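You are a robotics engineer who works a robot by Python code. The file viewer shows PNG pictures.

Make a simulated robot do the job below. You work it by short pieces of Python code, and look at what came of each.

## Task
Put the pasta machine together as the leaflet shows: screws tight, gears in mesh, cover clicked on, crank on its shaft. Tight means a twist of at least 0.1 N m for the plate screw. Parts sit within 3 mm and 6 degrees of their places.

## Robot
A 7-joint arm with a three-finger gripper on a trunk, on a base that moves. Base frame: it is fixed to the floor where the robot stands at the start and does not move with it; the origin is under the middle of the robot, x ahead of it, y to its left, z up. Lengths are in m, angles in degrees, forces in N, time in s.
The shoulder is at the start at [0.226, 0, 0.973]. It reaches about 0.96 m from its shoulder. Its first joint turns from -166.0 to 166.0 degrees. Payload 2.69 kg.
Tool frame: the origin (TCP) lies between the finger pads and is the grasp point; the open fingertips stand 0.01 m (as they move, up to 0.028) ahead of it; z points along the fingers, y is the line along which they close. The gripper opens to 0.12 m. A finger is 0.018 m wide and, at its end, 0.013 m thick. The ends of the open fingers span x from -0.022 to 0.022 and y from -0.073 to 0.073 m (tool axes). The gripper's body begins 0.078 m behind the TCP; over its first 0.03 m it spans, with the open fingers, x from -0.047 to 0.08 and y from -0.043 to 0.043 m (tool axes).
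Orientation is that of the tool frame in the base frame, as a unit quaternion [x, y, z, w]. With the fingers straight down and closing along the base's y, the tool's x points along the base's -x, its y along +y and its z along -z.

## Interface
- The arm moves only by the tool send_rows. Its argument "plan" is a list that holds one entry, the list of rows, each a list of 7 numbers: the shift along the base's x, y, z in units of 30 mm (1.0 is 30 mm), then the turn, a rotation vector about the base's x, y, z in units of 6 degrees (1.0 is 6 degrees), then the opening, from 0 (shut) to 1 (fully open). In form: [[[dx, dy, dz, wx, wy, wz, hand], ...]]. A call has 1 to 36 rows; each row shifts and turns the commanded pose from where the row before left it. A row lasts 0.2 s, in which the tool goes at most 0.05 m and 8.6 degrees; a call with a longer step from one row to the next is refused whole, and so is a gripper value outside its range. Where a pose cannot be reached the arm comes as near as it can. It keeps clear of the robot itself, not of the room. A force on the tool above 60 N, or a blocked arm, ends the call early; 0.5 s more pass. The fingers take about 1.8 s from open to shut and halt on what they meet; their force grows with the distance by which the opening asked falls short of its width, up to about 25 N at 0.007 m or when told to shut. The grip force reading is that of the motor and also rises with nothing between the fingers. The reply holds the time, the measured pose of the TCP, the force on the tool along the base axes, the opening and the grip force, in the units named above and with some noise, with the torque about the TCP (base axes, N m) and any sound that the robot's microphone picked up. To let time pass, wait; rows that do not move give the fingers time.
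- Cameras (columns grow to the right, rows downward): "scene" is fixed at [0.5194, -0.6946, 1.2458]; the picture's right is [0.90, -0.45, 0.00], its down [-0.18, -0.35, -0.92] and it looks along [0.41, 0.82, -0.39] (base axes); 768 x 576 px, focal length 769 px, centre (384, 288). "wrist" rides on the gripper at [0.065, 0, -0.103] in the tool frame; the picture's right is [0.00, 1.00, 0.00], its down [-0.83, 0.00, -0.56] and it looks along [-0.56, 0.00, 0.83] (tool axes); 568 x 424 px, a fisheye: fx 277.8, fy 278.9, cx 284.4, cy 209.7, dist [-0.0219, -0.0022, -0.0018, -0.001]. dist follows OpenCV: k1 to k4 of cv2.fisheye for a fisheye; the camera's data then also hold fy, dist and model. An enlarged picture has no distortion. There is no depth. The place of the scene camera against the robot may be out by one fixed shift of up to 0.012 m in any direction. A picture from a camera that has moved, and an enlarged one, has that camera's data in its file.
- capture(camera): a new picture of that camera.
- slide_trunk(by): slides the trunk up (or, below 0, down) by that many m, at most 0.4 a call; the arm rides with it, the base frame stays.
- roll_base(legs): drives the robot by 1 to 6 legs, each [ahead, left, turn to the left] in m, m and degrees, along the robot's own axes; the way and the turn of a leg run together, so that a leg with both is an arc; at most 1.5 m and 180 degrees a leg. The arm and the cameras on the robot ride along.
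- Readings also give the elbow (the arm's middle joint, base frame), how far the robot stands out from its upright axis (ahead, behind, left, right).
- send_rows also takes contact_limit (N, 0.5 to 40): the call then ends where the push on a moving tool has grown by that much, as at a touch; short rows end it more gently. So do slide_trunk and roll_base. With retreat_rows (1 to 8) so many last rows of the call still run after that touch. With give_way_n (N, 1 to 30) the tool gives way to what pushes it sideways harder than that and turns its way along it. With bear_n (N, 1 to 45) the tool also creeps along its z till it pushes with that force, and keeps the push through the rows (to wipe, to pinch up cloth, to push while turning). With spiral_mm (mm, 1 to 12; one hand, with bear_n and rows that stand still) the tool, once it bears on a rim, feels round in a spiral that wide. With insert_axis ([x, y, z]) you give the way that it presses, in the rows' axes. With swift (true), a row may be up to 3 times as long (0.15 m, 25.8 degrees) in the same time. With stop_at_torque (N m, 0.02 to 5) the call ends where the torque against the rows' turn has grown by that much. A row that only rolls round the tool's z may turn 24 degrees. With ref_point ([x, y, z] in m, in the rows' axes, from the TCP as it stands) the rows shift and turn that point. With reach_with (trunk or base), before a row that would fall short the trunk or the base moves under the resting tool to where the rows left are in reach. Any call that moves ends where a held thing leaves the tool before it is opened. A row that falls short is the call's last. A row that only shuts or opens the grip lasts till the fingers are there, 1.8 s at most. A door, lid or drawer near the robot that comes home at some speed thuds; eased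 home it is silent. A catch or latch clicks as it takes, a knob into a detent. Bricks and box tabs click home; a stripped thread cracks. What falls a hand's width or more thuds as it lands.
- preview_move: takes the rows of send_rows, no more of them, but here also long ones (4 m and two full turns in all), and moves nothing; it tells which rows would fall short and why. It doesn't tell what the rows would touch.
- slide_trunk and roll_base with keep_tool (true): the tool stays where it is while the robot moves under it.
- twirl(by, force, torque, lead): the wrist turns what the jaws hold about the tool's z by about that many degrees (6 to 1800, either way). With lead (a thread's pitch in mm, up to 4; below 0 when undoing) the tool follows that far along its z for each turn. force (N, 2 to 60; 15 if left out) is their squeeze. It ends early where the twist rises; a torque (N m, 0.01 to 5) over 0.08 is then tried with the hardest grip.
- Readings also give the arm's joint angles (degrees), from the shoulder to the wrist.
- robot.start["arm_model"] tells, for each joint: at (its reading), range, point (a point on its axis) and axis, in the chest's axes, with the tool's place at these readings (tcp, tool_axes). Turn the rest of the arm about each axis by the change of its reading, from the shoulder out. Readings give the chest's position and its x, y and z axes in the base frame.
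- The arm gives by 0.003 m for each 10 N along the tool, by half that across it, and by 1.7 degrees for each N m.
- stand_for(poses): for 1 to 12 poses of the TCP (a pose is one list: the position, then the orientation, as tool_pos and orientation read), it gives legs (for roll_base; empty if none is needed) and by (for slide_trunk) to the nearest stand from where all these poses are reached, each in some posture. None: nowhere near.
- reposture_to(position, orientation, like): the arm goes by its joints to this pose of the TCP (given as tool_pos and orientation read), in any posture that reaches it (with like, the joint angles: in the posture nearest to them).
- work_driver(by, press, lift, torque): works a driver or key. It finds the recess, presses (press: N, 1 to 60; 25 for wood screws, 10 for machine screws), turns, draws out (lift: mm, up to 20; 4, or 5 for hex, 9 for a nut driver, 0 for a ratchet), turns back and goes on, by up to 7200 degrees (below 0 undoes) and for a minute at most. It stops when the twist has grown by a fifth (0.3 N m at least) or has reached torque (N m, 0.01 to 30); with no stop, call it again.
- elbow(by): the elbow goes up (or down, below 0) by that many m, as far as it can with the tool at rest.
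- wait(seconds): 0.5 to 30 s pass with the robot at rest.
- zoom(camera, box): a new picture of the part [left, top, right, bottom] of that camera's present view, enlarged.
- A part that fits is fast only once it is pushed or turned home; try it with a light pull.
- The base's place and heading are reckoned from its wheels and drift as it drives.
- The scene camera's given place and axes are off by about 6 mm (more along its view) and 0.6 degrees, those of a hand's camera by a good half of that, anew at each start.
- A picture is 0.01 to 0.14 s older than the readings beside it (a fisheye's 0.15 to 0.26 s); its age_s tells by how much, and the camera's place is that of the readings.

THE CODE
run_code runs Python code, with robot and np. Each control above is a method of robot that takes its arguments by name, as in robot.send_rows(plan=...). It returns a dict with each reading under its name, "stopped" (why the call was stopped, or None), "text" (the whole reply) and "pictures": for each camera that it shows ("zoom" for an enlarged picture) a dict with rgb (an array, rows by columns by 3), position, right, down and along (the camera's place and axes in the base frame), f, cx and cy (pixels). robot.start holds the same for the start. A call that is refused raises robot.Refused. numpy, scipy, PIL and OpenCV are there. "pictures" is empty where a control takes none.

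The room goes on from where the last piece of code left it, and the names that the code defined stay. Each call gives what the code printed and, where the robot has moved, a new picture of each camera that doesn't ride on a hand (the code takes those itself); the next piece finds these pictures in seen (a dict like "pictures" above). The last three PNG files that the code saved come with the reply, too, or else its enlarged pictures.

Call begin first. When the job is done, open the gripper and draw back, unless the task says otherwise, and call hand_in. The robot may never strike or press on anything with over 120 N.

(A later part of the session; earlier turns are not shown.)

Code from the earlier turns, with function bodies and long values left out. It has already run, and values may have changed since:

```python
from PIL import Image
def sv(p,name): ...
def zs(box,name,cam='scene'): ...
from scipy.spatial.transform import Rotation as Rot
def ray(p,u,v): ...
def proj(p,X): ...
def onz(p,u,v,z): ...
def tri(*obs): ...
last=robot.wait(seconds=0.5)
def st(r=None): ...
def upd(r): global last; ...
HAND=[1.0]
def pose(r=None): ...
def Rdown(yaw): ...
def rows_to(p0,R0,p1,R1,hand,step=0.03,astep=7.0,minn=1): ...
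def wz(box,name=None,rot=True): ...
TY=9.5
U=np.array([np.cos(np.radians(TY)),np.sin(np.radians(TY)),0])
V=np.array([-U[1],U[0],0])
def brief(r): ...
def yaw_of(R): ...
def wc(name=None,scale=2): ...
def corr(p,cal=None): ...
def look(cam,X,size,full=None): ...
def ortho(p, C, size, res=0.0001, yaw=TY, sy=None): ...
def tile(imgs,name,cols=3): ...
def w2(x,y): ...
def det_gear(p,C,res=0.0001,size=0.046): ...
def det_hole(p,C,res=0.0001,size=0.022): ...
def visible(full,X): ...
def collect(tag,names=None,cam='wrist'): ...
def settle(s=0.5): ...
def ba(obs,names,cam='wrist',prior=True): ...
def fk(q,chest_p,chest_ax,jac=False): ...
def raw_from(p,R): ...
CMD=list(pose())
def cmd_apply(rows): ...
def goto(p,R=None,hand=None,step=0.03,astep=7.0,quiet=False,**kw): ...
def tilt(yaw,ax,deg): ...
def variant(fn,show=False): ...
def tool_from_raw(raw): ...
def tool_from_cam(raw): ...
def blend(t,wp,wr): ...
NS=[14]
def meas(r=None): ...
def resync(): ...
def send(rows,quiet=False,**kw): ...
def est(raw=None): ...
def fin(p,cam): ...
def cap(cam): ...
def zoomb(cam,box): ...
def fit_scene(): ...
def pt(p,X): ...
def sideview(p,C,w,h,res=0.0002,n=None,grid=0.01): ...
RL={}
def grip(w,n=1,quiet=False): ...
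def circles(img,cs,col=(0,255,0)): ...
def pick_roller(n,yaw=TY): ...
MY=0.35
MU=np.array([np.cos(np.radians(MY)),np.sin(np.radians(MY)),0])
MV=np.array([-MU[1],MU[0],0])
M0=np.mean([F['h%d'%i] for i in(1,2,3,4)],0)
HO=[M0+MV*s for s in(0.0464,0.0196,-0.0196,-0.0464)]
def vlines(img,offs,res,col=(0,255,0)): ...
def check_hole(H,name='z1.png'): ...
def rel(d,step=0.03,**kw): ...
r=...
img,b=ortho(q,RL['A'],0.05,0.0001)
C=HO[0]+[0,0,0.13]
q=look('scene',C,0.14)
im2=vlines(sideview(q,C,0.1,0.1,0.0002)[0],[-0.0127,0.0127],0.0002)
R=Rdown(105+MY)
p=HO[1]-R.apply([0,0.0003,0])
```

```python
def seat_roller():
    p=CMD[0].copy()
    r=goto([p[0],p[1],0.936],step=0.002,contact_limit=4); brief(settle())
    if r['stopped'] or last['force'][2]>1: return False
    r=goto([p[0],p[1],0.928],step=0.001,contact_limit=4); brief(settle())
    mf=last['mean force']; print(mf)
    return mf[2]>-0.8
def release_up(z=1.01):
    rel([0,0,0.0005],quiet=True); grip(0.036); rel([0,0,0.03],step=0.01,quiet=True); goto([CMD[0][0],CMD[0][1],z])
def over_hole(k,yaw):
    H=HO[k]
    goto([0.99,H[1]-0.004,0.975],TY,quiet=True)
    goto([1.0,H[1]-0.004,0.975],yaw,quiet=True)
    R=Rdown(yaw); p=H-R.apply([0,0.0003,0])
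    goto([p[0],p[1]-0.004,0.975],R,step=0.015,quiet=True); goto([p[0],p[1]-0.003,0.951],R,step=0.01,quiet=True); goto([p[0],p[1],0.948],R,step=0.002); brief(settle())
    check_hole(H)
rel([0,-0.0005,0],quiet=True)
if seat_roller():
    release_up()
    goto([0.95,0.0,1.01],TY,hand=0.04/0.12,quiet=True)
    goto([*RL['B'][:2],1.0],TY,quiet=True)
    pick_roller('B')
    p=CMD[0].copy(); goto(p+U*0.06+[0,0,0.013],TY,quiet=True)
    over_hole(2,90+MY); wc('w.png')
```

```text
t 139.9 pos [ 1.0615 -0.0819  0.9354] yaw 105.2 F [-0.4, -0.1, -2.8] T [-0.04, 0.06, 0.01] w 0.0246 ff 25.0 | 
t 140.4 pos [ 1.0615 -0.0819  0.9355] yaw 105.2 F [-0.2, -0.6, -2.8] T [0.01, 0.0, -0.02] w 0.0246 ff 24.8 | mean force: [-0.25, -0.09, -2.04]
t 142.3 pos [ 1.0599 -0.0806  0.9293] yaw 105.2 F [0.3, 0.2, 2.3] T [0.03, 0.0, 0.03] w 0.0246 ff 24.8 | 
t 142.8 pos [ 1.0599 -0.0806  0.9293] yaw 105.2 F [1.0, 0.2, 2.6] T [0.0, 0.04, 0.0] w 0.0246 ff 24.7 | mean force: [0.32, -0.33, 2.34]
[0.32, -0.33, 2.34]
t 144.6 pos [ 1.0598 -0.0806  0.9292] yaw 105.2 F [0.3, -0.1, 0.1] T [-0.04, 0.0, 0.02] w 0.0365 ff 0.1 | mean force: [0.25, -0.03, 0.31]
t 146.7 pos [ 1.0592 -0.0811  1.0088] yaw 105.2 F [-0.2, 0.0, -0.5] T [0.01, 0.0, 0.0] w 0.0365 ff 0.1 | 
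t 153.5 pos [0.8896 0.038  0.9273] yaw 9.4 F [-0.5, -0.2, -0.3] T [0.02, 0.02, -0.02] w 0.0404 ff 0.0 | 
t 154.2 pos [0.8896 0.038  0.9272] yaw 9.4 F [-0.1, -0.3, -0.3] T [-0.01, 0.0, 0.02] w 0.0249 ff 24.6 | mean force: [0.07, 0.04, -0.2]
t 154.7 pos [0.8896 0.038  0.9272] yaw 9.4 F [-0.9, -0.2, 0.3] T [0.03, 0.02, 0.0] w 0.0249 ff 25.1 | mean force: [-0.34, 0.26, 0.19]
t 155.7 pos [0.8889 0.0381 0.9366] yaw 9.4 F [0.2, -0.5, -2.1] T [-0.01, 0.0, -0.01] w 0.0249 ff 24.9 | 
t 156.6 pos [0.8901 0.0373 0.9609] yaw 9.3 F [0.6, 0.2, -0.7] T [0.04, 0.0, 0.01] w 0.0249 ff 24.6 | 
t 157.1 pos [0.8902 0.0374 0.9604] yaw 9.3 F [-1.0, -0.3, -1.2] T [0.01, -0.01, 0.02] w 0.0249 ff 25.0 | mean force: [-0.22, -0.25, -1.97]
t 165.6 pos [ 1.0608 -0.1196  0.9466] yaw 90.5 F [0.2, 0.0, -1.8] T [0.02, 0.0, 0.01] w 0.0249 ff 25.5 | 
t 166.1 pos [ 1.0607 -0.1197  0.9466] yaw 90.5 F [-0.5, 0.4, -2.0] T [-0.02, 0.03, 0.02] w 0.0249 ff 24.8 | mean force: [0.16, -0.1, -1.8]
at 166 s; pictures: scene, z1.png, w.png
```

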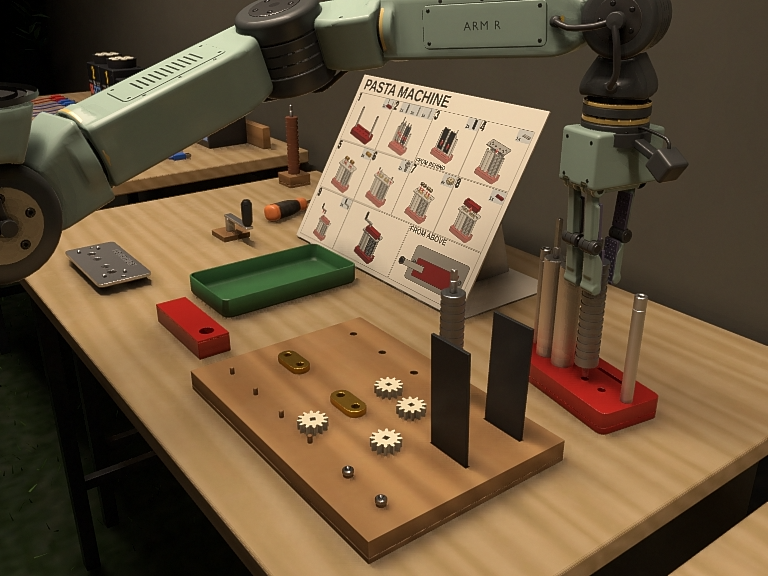

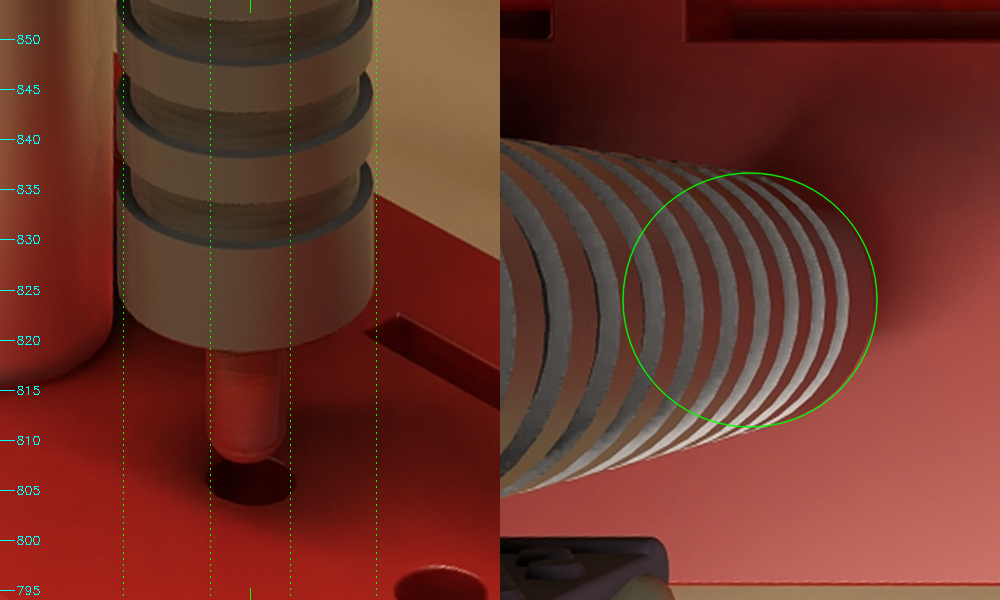

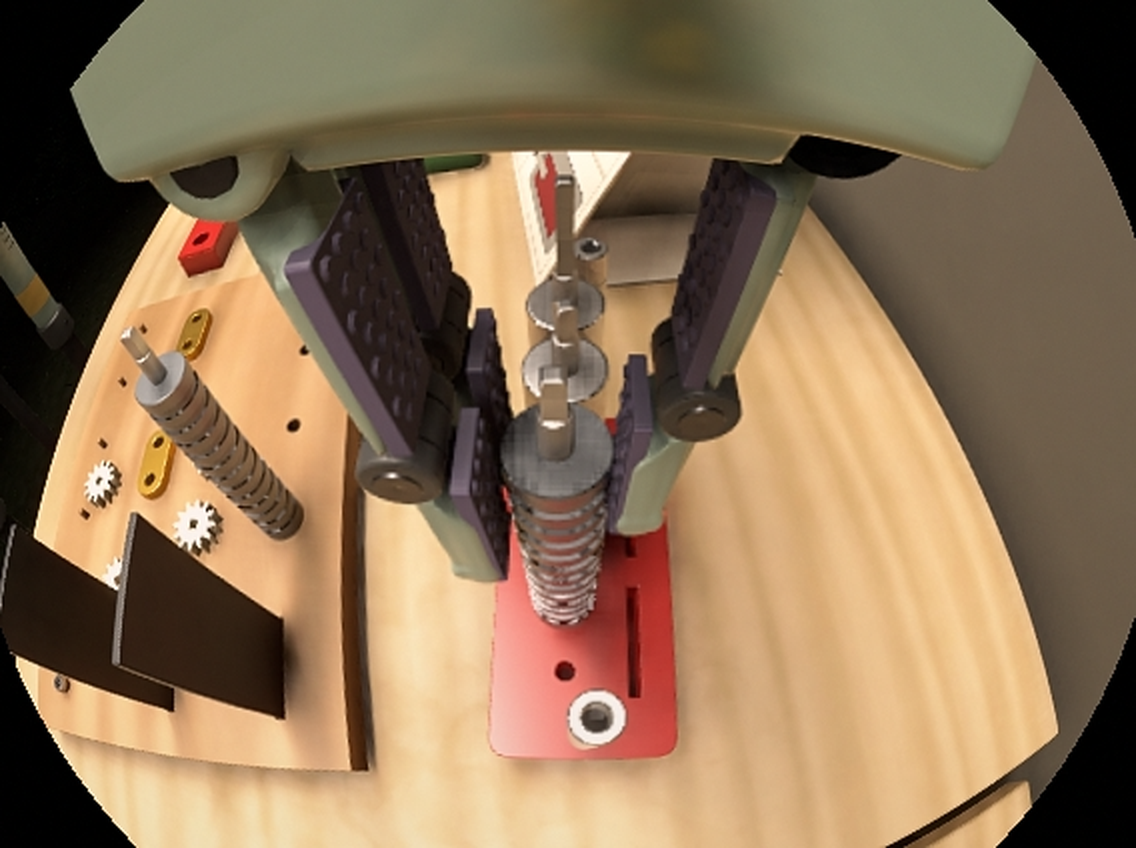

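```python
rel([0.0004,-0.0002,0],quiet=True)
if seat_roller():
    release_up()
    goto([0.95,-0.09,1.01],TY,hand=0.04/0.12,quiet=True)
    goto([*RL['D'][:2],1.0],TY,quiet=True)
    pick_roller('D')
    p=CMD[0].copy(); goto(p+U*0.06+[0,0,0.013],TY,quiet=True)
    over_hole(3,105+MY); wc('w.png')
```

```text
t 168.2 pos [ 1.0616 -0.1196  0.9354] yaw 90.5 F [0.0, -0.2, -2.0] T [0.01, 0.01, -0.07] w 0.0249 ff 24.7 | 
t 168.7 pos [ 1.0615 -0.1196  0.9356] yaw 90.5 F [0.0, -0.4, -2.6] T [0.02, 0.02, 0.03] w 0.0249 ff 25.1 | mean force: [0.14, -0.13, -1.76]
t 170.6 pos [ 1.0612 -0.1196  0.9292] yaw 90.5 F [-0.4, -0.5, -0.9] T [-0.04, -0.01, -0.04] w 0.0249 ff 25.3 | 
t 171.1 pos [ 1.0612 -0.1196  0.9292] yaw 90.5 F [-0.4, 0.4, 0.9] T [-0.04, 0.01, -0.02] w 0.0249 ff 24.5 | mean force: [0.14, -0.18, -0.28]
[0.14, -0.18, -0.28]
t 171.9 pos [ 1.0612 -0.1196  0.9292] yaw 90.5 F [-0.2, -0.5, -0.1] T [0.03, 0.03, 0.04] w 0.0363 ff 0.0 | mean force: [0.36, -0.28, 0.21]
t 173.9 pos [ 1.0612 -0.1211  1.0088] yaw 90.5 F [0.0, 0.1, -0.4] T [0.04, -0.02, -0.02] w 0.0363 ff 0.1 | 
t 180.2 pos [ 0.9103 -0.0828  0.9264] yaw 9.5 F [0.5, -0.3, 0.5] T [0.01, -0.01, 0.01] w 0.0404 ff 0.1 | 
t 180.9 pos [ 0.9103 -0.0808  0.9255] yaw 9.5 F [-1.2, -0.1, 0.3] T [0.02, 0.03, -0.03] w 0.0253 ff 24.5 | mean force: [0.17, -0.08, 0.1]
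t 181.4 pos [ 0.9103 -0.0808  0.9255] yaw 9.5 F [0.3, 0.5, 1.2] T [-0.04, 0.01, 0.0] w 0.0253 ff 24.7 | mean force: [0.02, 0.0, 0.28]
t 182.4 pos [ 0.9109 -0.082   0.9364] yaw 9.5 F [-1.0, 0.7, -1.5] T [0.0, 0.01, 0.06] w 0.0253 ff 24.8 | 
t 183.4 pos [ 0.9113 -0.0813  0.9599] yaw 9.5 F [-0.4, 0.6, -1.4] T [0.02, 0.01, -0.04] w 0.0253 ff 24.6 | 
t 183.9 pos [ 0.9116 -0.082   0.9615] yaw 9.5 F [0.4, 0.4, -1.7] T [0.01, 0.01, -0.02] w 0.0253 ff 24.8 | mean force: [0.23, -0.1, -1.79]
t 192.3 pos [ 1.061  -0.1467  0.9474] yaw 105.4 F [-0.3, 0.3, -1.8] T [0.0, 0.02, 0.0] w 0.0253 ff 24.7 | 
t 192.8 pos [ 1.061  -0.1466  0.9476] yaw 105.4 F [0.1, 0.1, -2.1] T [0.0, 0.0, -0.01] w 0.0253 ff 25.3 | mean force: [-0.04, -0.25, -1.85]
at 193 s; pictures: scene, z1.png, w.png
```

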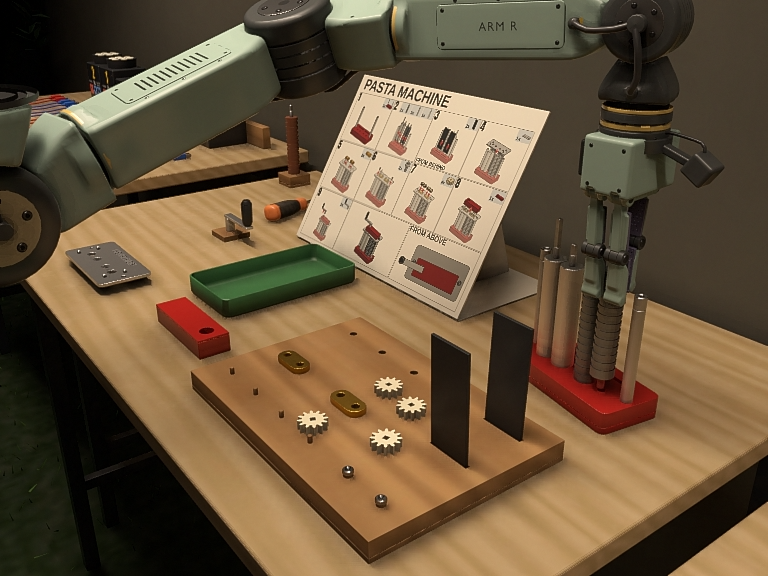

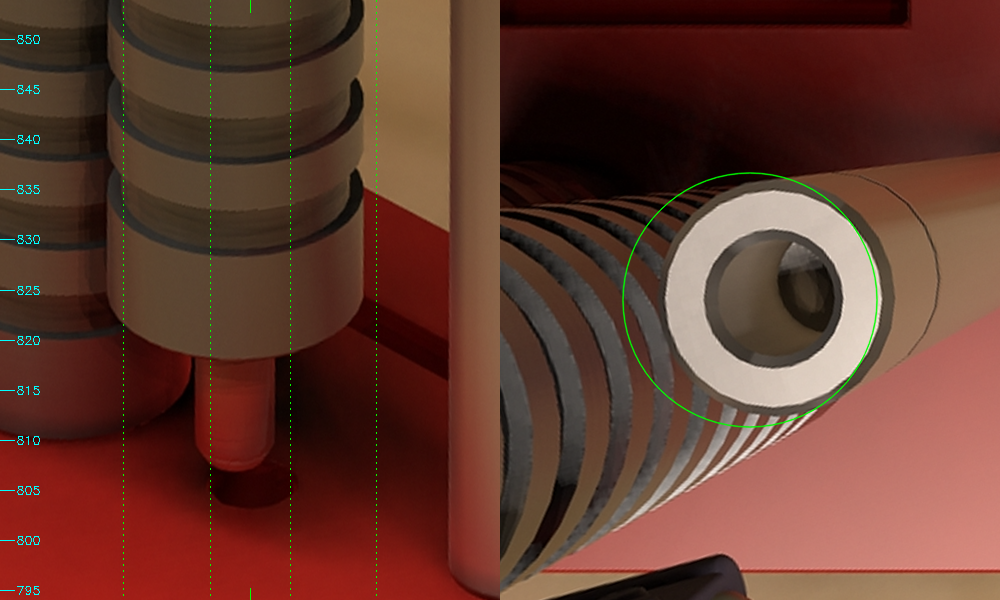

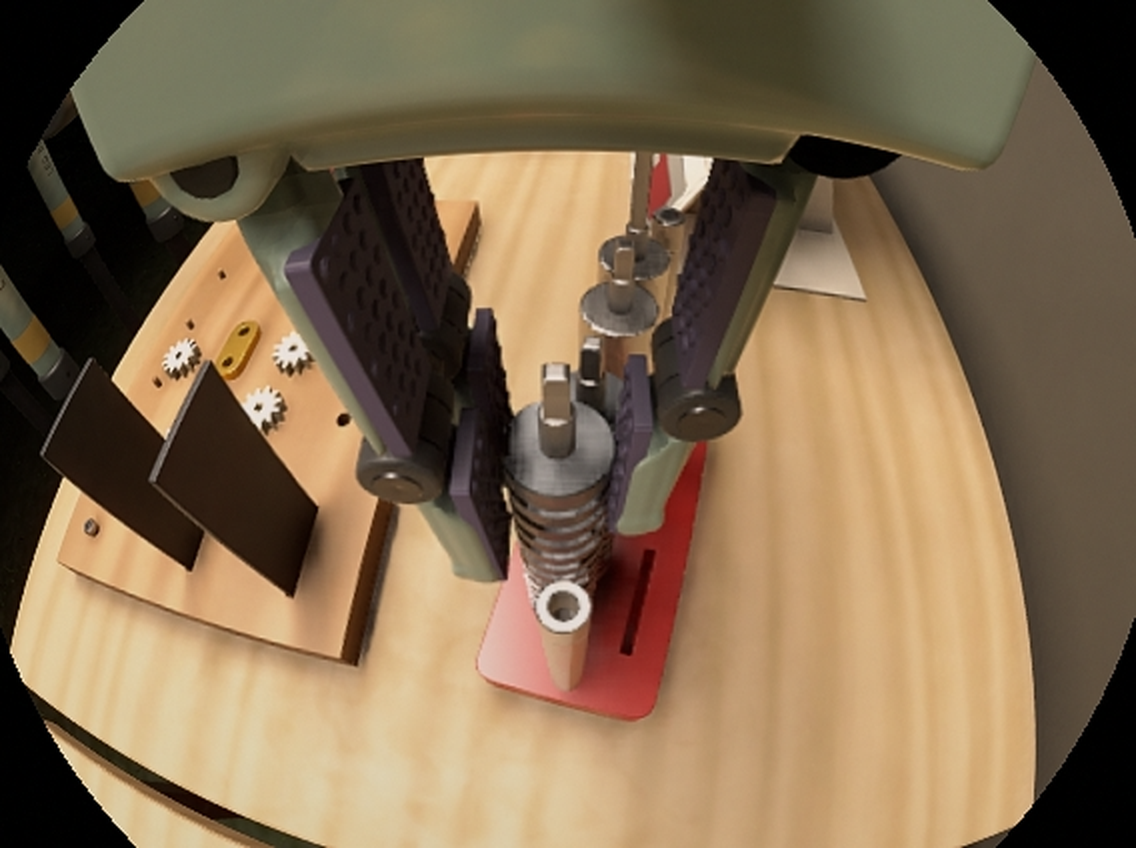

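```python
rel([0.0008,-0.0016,0.0005]); brief(settle()); check_hole(HO[3])
```

```text
t 193.4 pos [ 1.0618 -0.1493  0.9479] yaw 105.4 F [-0.4, -0.1, -1.4] T [-0.03, -0.02, 0.0] w 0.0253 ff 25.0 | 
t 193.9 pos [ 1.0617 -0.1495  0.9478] yaw 105.4 F [0.8, -0.6, -2.1] T [-0.02, 0.0, 0.02] w 0.0253 ff 25.3 | mean force: [0.24, -0.17, -2.04]
at 194 s; pictures: scene, z1.png
```

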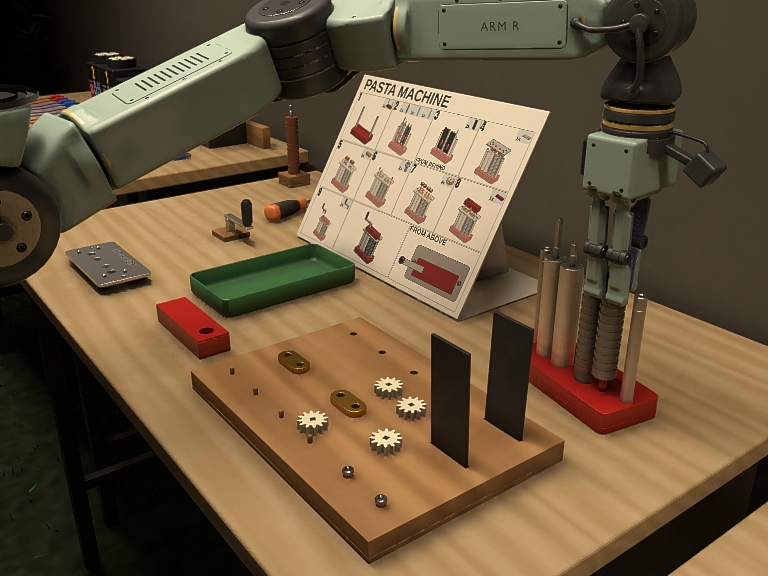

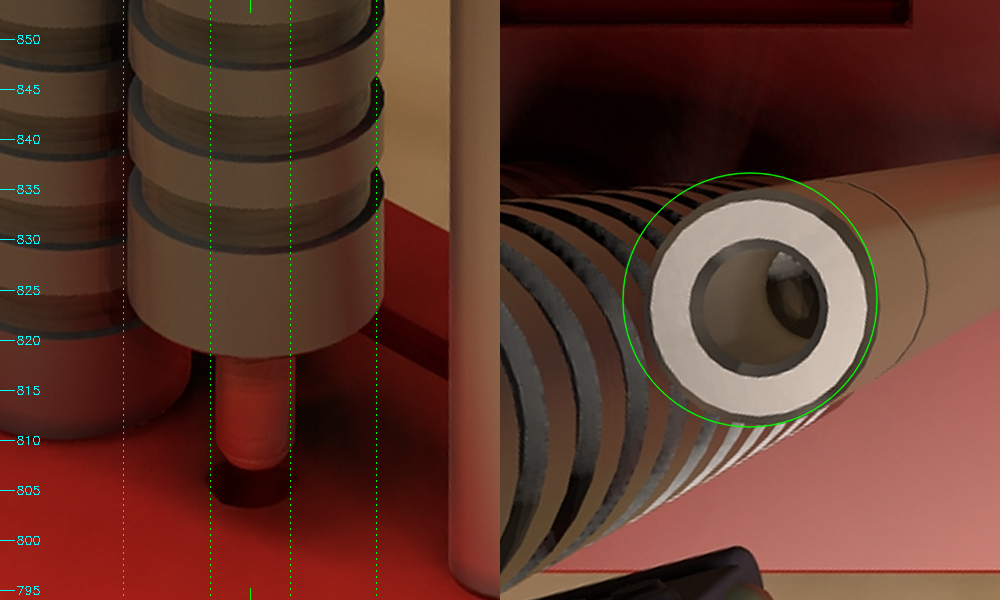

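```python
rel([0.0001,0.0003,0],quiet=True)
if seat_roller():
    release_up()
    goto([1.0,-0.13,1.02],TY,hand=0.7,quiet=True)
    goto([0.90,-0.16,1.02],-80.5,quiet=True); brief(settle())
    Wf=cap('wrist'); wc('w.png'); Sf=cap('scene')
    zs([420,300,560,480],'z1.png')
    C=np.array([0.885,-0.17,0.925]); p=look('wrist',C,0.15,Wf); img,backS=ortho(p,C,0.1,0.00015,sy=0.14); Image.fromarray(img).save('z2.png'); pS=p
```

```text
t 195.7 pos [ 1.0621 -0.1489  0.9436] yaw 105.4 F [-0.2, 0.3, 0.2] T [0.0, -0.03, 0.02] w 0.0253 ff 24.9 | stopped in row 5: the force on the tool changed by as much as was asked; the commanded pose now lies on the row's line, as far along as the tool got
t 196.2 pos [ 1.0622 -0.1488  0.9436] yaw 105.4 F [0.3, 0.0, 0.7] T [0.01, 0.0, 0.05] w 0.0253 ff 24.6 | mean force: [-0.18, -0.5, -0.16]
at 196 s; pictures: scene
```

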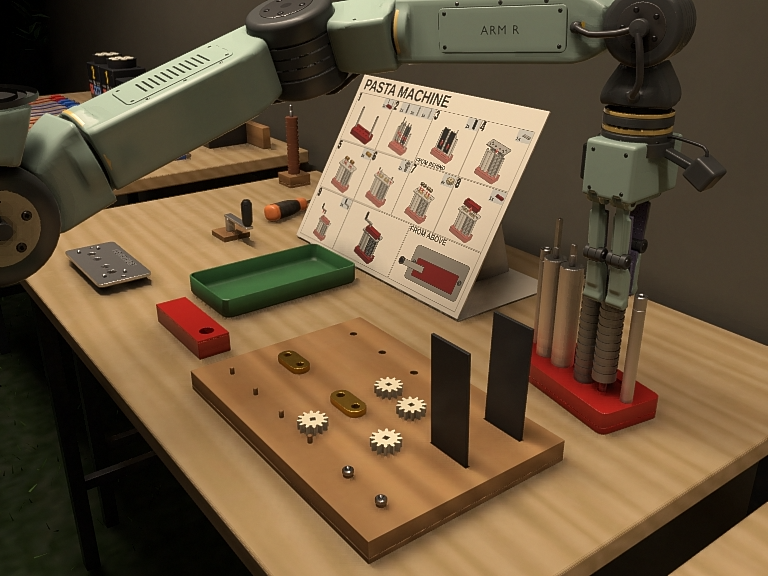

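```python
C=HO[3]+[0,0,0.005]; q=look('scene',C,0.04); im1=vlines(sideview(q,C,0.03,0.03,0.00005,grid=0.005)[0],[-0.004,0.004],0.00005)
C=HO[3]+[0,0,0.0155]; q=look('wrist',C,0.12); img,b=ortho(q,C+MV*0.01,0.1,0.0001,yaw=MY,sy=0.07); 
tile([im1,circles(img,[(599.5,349.5,127)])],'z1.png'); print(est()[0],CMD[0])
```

```text
[ 1.0624 -0.149   0.9451] [ 1.0623 -0.149   0.9451]
at 196 s; pictures: z1.png
```

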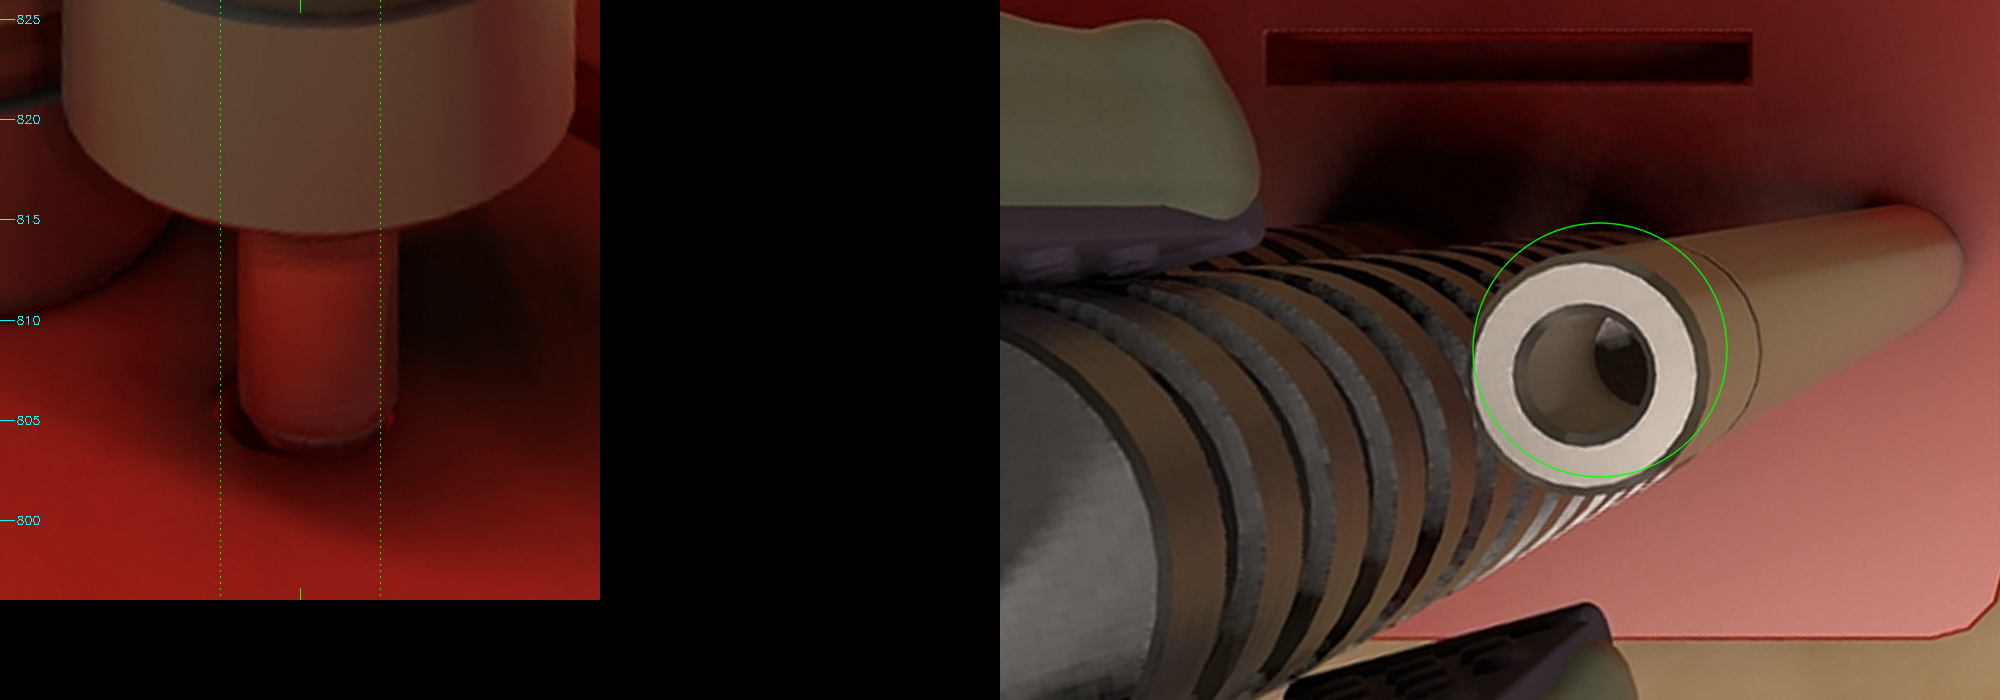

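```python
rel([0,0,0.002],quiet=True); rel([0.0006,0.0011,0],quiet=True)
ok=seat_roller(); print(ok,est()[0])
C=HO[3]+[0,0,0.005]; q=look('scene',C,0.06); im1=vlines(sideview(q,C,0.05,0.04,0.0001,grid=0.005)[0],[-0.0127,-0.004,0.004,0.0127],0.0001); tile([im1],'z1.png')
```

```text
t 198.9 pos [ 1.0621 -0.1472  0.9344] yaw 105.4 F [0.3, -0.2, -1.1] T [-0.06, -0.08, 0.04] w 0.0253 ff 25.1 | 
t 199.4 pos [ 1.0622 -0.1474  0.9344] yaw 105.4 F [1.3, -0.1, -2.3] T [-0.04, -0.12, 0.0] w 0.0253 ff 24.7 | mean force: [1.35, -0.34, -2.23]
t 201.9 pos [ 1.0625 -0.1479  0.9277] yaw 105.3 F [-0.5, -0.2, -0.7] T [0.0, -0.03, -0.02] w 0.0253 ff 25.1 | stopped in row 9: the force on the tool changed by as much as was asked; the commanded pose now lies on the row's line, as far along as the tool got
t 202.4 pos [ 1.0625 -0.1479  0.9277] yaw 105.3 F [0.0, 0.2, 0.3] T [0.0, -0.02, 0.0] w 0.0253 ff 25.4 | mean force: [0.09, 0.06, 0.17]
[0.09, 0.06, 0.17]
True [ 1.0628 -0.1481  0.9292]
at 202 s; pictures: scene, z1.png
```

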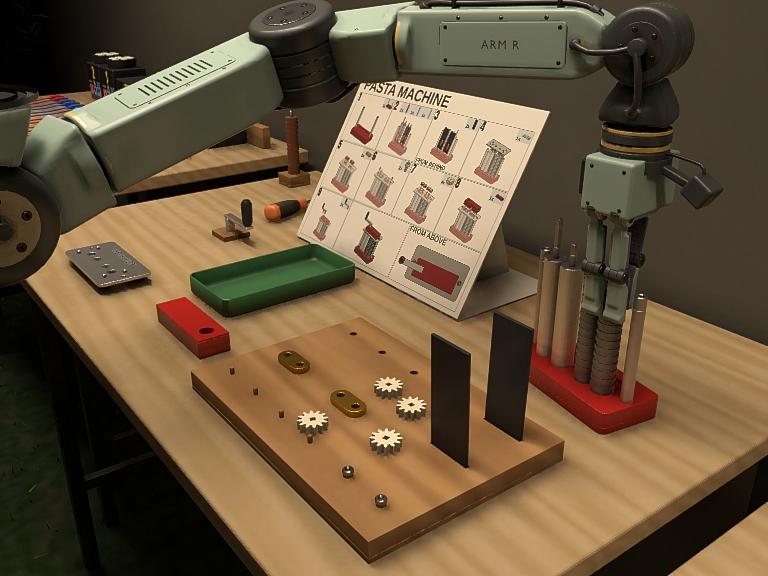

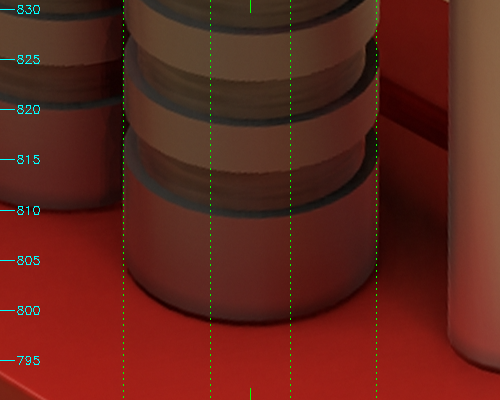

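```python
def send(rows,quiet=False,**kw):
    r=upd(robot.send_rows(plan=[rows],**kw)); HAND[0]=rows[-1][6]
    bad=r['stopped'] or 'short' in r['text']
    if r['stopped'] and "on the row's line" in r['text'] and not any(k in kw for k in('bear_n','give_way_n','retreat_rows')) and np.abs(np.array(rows)[:,3:6]).sum()<0.1:
        d=np.array(rows)[:,:3].sum(0); d=d/np.linalg.norm(d); CMD[0]=CMD[0]+d*((meas()[0]-CMD[0])@d); NS[0]=min(NS[0],6)
    elif bad or 'bear_n' in kw or 'give_way_n' in kw: resync()
    else:
        p_old=CMD[0].copy();R_old=CMD[1]; cmd_apply(rows)
        moved=np.linalg.norm(CMD[0]-p_old)>0.015 or (CMD[1]*R_old.inv()).magnitude()>0.15
        p,R=meas()
        if np.linalg.norm(p-CMD[0])>0.003: print('!! off cmd by',(p-CMD[0])*1000)
        if moved and np.linalg.norm(r['force'])<5:
            NS[0]=min(NS[0]+1,25); CMD[0]=CMD[0]+(p-CMD[0])/NS[0]
            CMD[1]=CMD[1]*Rot.from_rotvec((CMD[1].inv()*R).as_rotvec()/NS[0])
    if not quiet or bad: brief(r)
    return r
release_up()
goto([1.0,-0.13,1.02],TY,hand=0.7,quiet=True)
goto([0.95,-0.14,1.02],-40,quiet=True)
goto([0.90,-0.16,1.02],-80.5,quiet=True); brief(settle())
Wf=cap('wrist'); wc('w.png'); Sf=cap('scene')
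pS2=zoomb('scene',[420,300,560,480]); sv(pS2,'z1.png')
C=np.array([0.885,-0.17,0.925]); p=look('wrist',C,0.15,Wf); img,backS=ortho(p,C,0.1,0.00015,sy=0.14); Image.fromarray(img).save('z2.png'); pS=p
```

```text
t 203.5 pos [ 1.0626 -0.1478  0.9278] yaw 105.3 F [-0.1, 0.4, 0.1] T [0.02, -0.01, -0.01] w 0.0364 ff 0.0 | mean force: [-0.18, 0.08, -0.3]
t 205.4 pos [ 1.0616 -0.1476  1.0079] yaw 105.4 F [0.4, 0.5, 0.3] T [0.0, -0.01, 0.0] w 0.0364 ff 0.0 | 
t 212.9 pos [ 0.8983 -0.1594  1.0188] yaw -80.5 F [0.2, 0.3, 0.6] T [0.02, -0.01, -0.03] w 0.0837 ff 0.1 | mean force: [0.34, -0.09, -0.09]
at 213 s; pictures: scene, w.png, z1.png, z2.png
```

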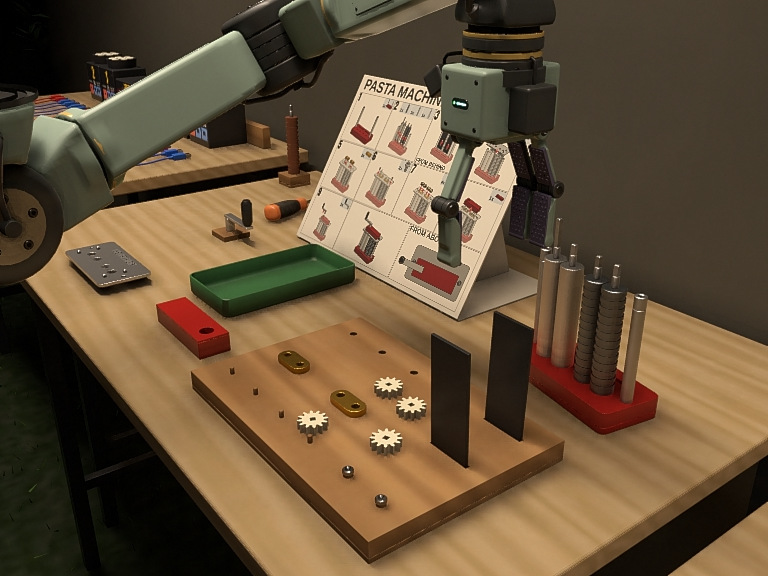

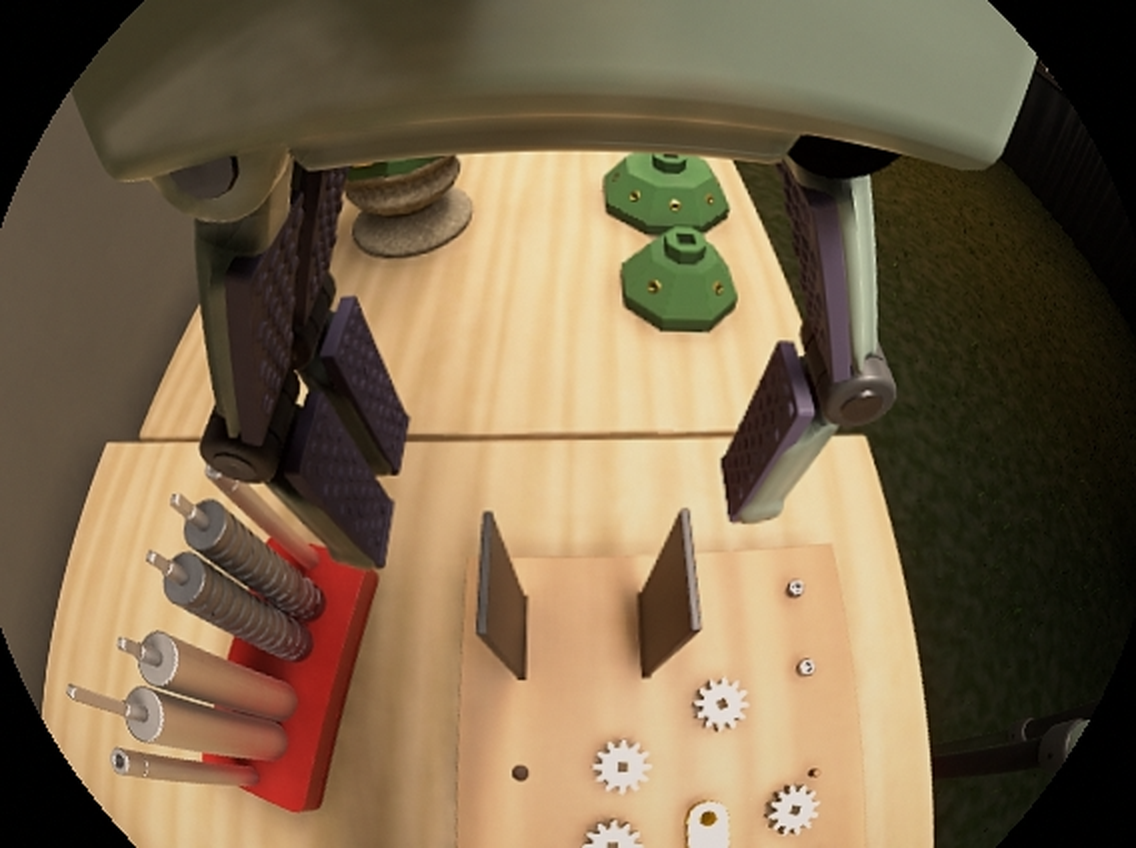

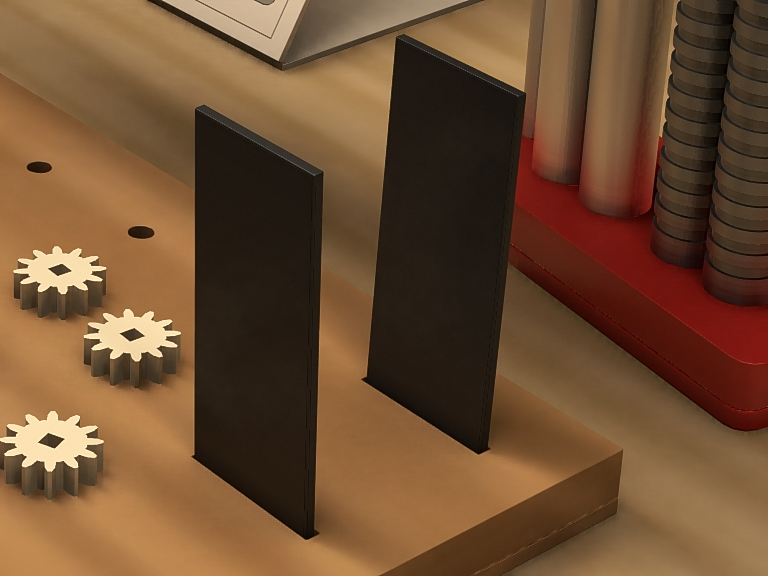

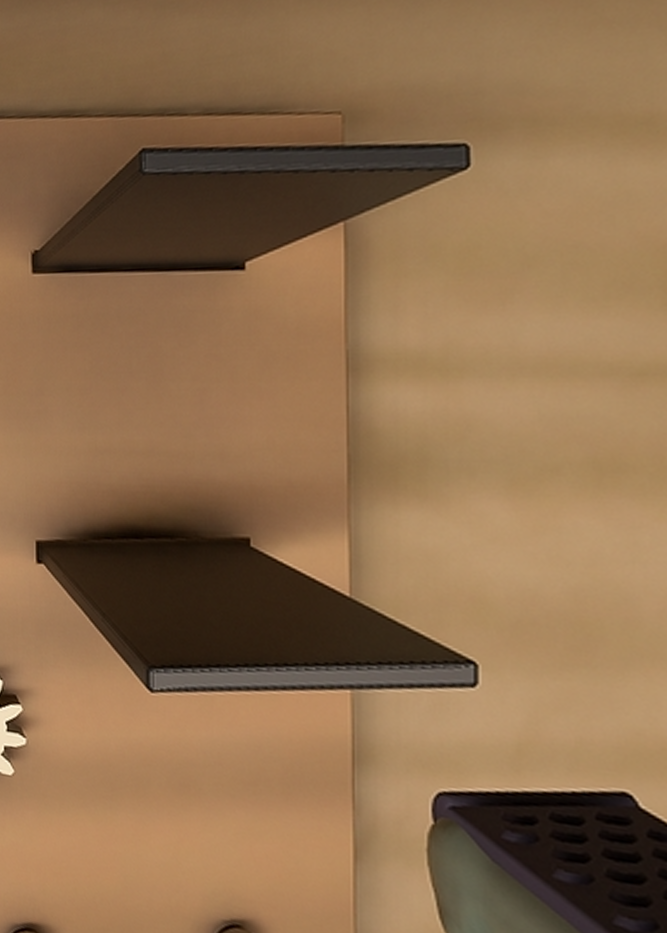

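```python
SC={}
for n,ws,ss in [('s1',((141,160),(469,156)),((401,37),(521,95))),('s2',((147,679),(478,674)),((200,107),(319,173)))]:
    E=[]
    for w,s in zip(ws,ss):
        X,e=tri(pt(pS,backS(*w)),(pS2,*s)); print(n,X,e);E.append(X)
    d=E[0]-E[1]; SC[n]=((E[0]+E[1])/2,np.degrees(np.arctan2(-d[0],d[1]))); print(SC[n],np.linalg.norm(d))
    
for w in [(33,262),(245,259),(37,551),(250,548)]:
    uv=proj(pS,backS(*w)); print(onz(pS,*uv,0.804))
```

```text
s1 [ 0.9261 -0.1346  0.922 ] [0.01, 0.01]
s1 [ 0.9345 -0.1833  0.9225] [0.39, 0.39]
(array([ 0.9303, -0.1589,  0.9222]), np.float64(9.74911485248956)) 0.04945164560482606
s2 [ 0.8486 -0.1486  0.9222] [0.23, 0.23]
s2 [ 0.8574 -0.1977  0.9226] [0.11, 0.11]
(array([ 0.853 , -0.1732,  0.9224]), np.float64(10.170038209661802)) 0.04995941862395423
[ 0.9214 -0.1343  0.804 ]
[ 0.9306 -0.1849  0.804 ]
[ 0.8525 -0.1468  0.804 ]
[ 0.8617 -0.1976  0.804 ]
at 213 s; pictures: none, as the robot has not moved
```

```python
def pick_scr(c,yaw):
    R=Rdown(yaw)
    goto([c[0],c[1],0.99],R,hand=0.024/0.12,quiet=True); settle()
    goto([c[0],c[1],0.955],R,quiet=True)
    r=goto([c[0],c[1],0.931],R,contact_limit=5)
    if r['stopped']: return
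    grip(0.012,2,quiet=True); grip(0.0,1); brief(settle())
    goto([c[0],c[1],0.941],R,step=0.003)
    goto([c[0],c[1],0.968],R,step=0.01); brief(settle())
pick_scr(np.array([0.9262,-0.1595]),-80.3)
p_,R_=est(); C=p_+[0,0,-0.12]
q=look('scene',C,0.11); im1=vlines(sideview(q,C+R_.apply([0,-0.002,0]),0.07,0.07,0.0001,n=R_.apply([0,1,0]),grid=0.005)[0],[-0.0248,0.0248],0.0001)
tile([im1],'z1.png'); wc('w.png')
```

```text
t 216.5 pos [ 0.9261 -0.1603  0.9304] yaw -80.0 F [0.4, -0.4, -0.3] T [-0.01, 0.01, -0.01] w 0.0233 ff 0.2 | 
t 218.3 pos [ 0.9261 -0.1603  0.9304] yaw -80.0 F [0.1, 0.5, -0.1] T [0.01, 0.01, 0.0] w 0.0039 ff 23.5 | mean force: [-0.08, -0.02, -0.04]
t 218.8 pos [ 0.9261 -0.1603  0.9304] yaw -80.0 F [0.7, -0.4, 0.1] T [0.0, -0.01, -0.01] w 0.0039 ff 23.0 | mean force: [-0.12, 0.06, 0.27]
t 219.9 pos [ 0.9257 -0.1594  0.9403] yaw -80.0 F [-0.4, 0.6, -0.7] T [-0.01, 0.0, 0.01] w 0.0039 ff 22.5 | 
t 220.9 pos [ 0.9251 -0.1575  0.9688] yaw -80.0 F [0.4, 0.0, 0.1] T [-0.01, 0.01, 0.02] w 0.0039 ff 22.4 | 
t 221.4 pos [ 0.9255 -0.1596  0.9685] yaw -80.0 F [-0.2, -0.1, -0.7] T [-0.02, 0.0, -0.02] w 0.0039 ff 22.8 | mean force: [0.35, 0.29, -0.33]
at 221 s; pictures: scene, z1.png, w.png
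```

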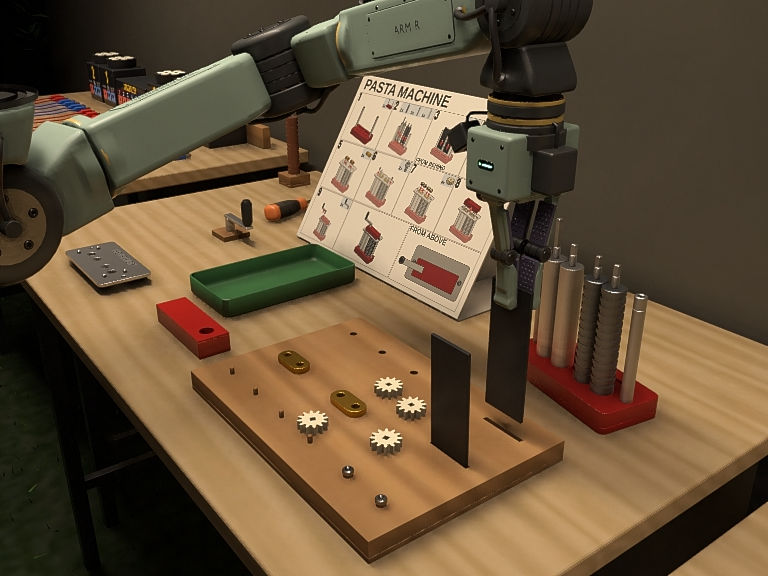

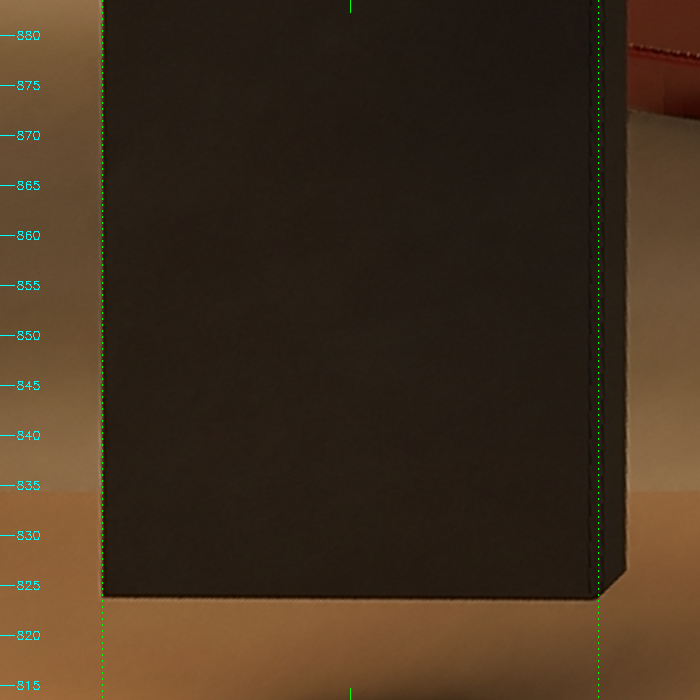

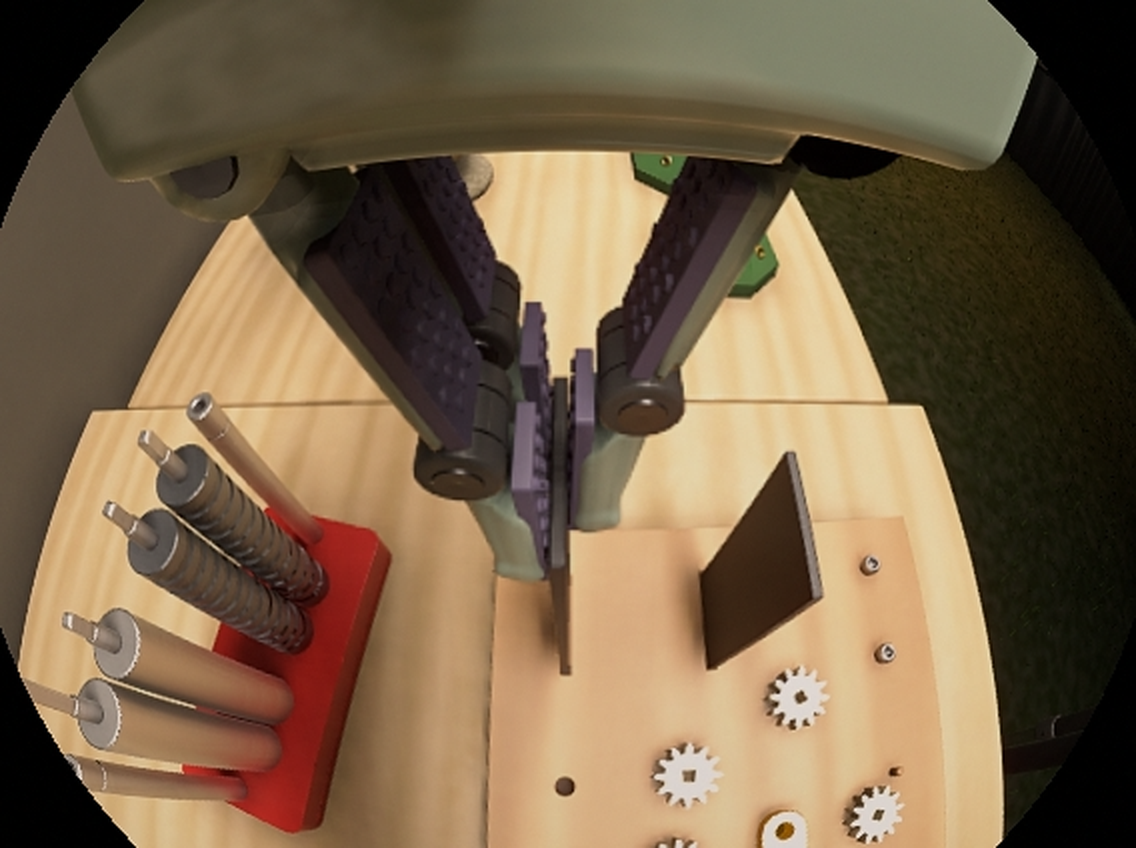

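```python
SL=[M0+MU*0.0299+MV*0.033,M0+MU*0.0299-MV*0.033]; print(SL)
def over_slot(k):
    R=Rdown(MY-90); s=SL[k]
    goto([0.97,-0.235,0.975],R,quiet=True); goto([1.115,-0.235,0.975],R,quiet=True); goto([1.115,s[1],0.975],R,quiet=True)
    goto([s[0]+0.003,s[1],0.975],R,step=0.01,quiet=True); goto([s[0],s[1],0.9535],R,step=0.005); brief(settle()); print(last['joint angles'],est()[0])
    check_slot(k)
def check_slot(k):
    s=SL[k]
    C=s+MV*0.015; q=look('wrist',C,0.08); img,b=ortho(q,C,0.07,0.00007,yaw=MY,sy=0.03); Image.fromarray(img).save('z1.png')
    C=s+[0,0,0.11]; q=look('scene',C,0.12); sv(q,'z2.png')
over_slot(0); wc('w.png')
```

```text
[array([ 1.0916, -0.0674,  0.806 ]), array([ 1.092 , -0.1334,  0.806 ])]
t 227.9 pos [ 1.0922 -0.0664  0.951 ] yaw -89.8 F [-0.6, 0.3, -0.3] T [-0.04, 0.03, -0.04] w 0.0039 ff 22.9 | 
t 228.4 pos [ 1.0922 -0.0666  0.9511] yaw -89.8 F [0.2, -0.3, 0.2] T [0.0, 0.01, -0.02] w 0.0039 ff 23.3 | mean force: [-0.12, -0.1, -0.23]
[-12.9, 102.4, 80.4, 70.0, -98.7, -103.3, 40.1] [ 1.0918 -0.0671  0.9539]
at 228 s; pictures: scene, z1.png, z2.png, w.png
```

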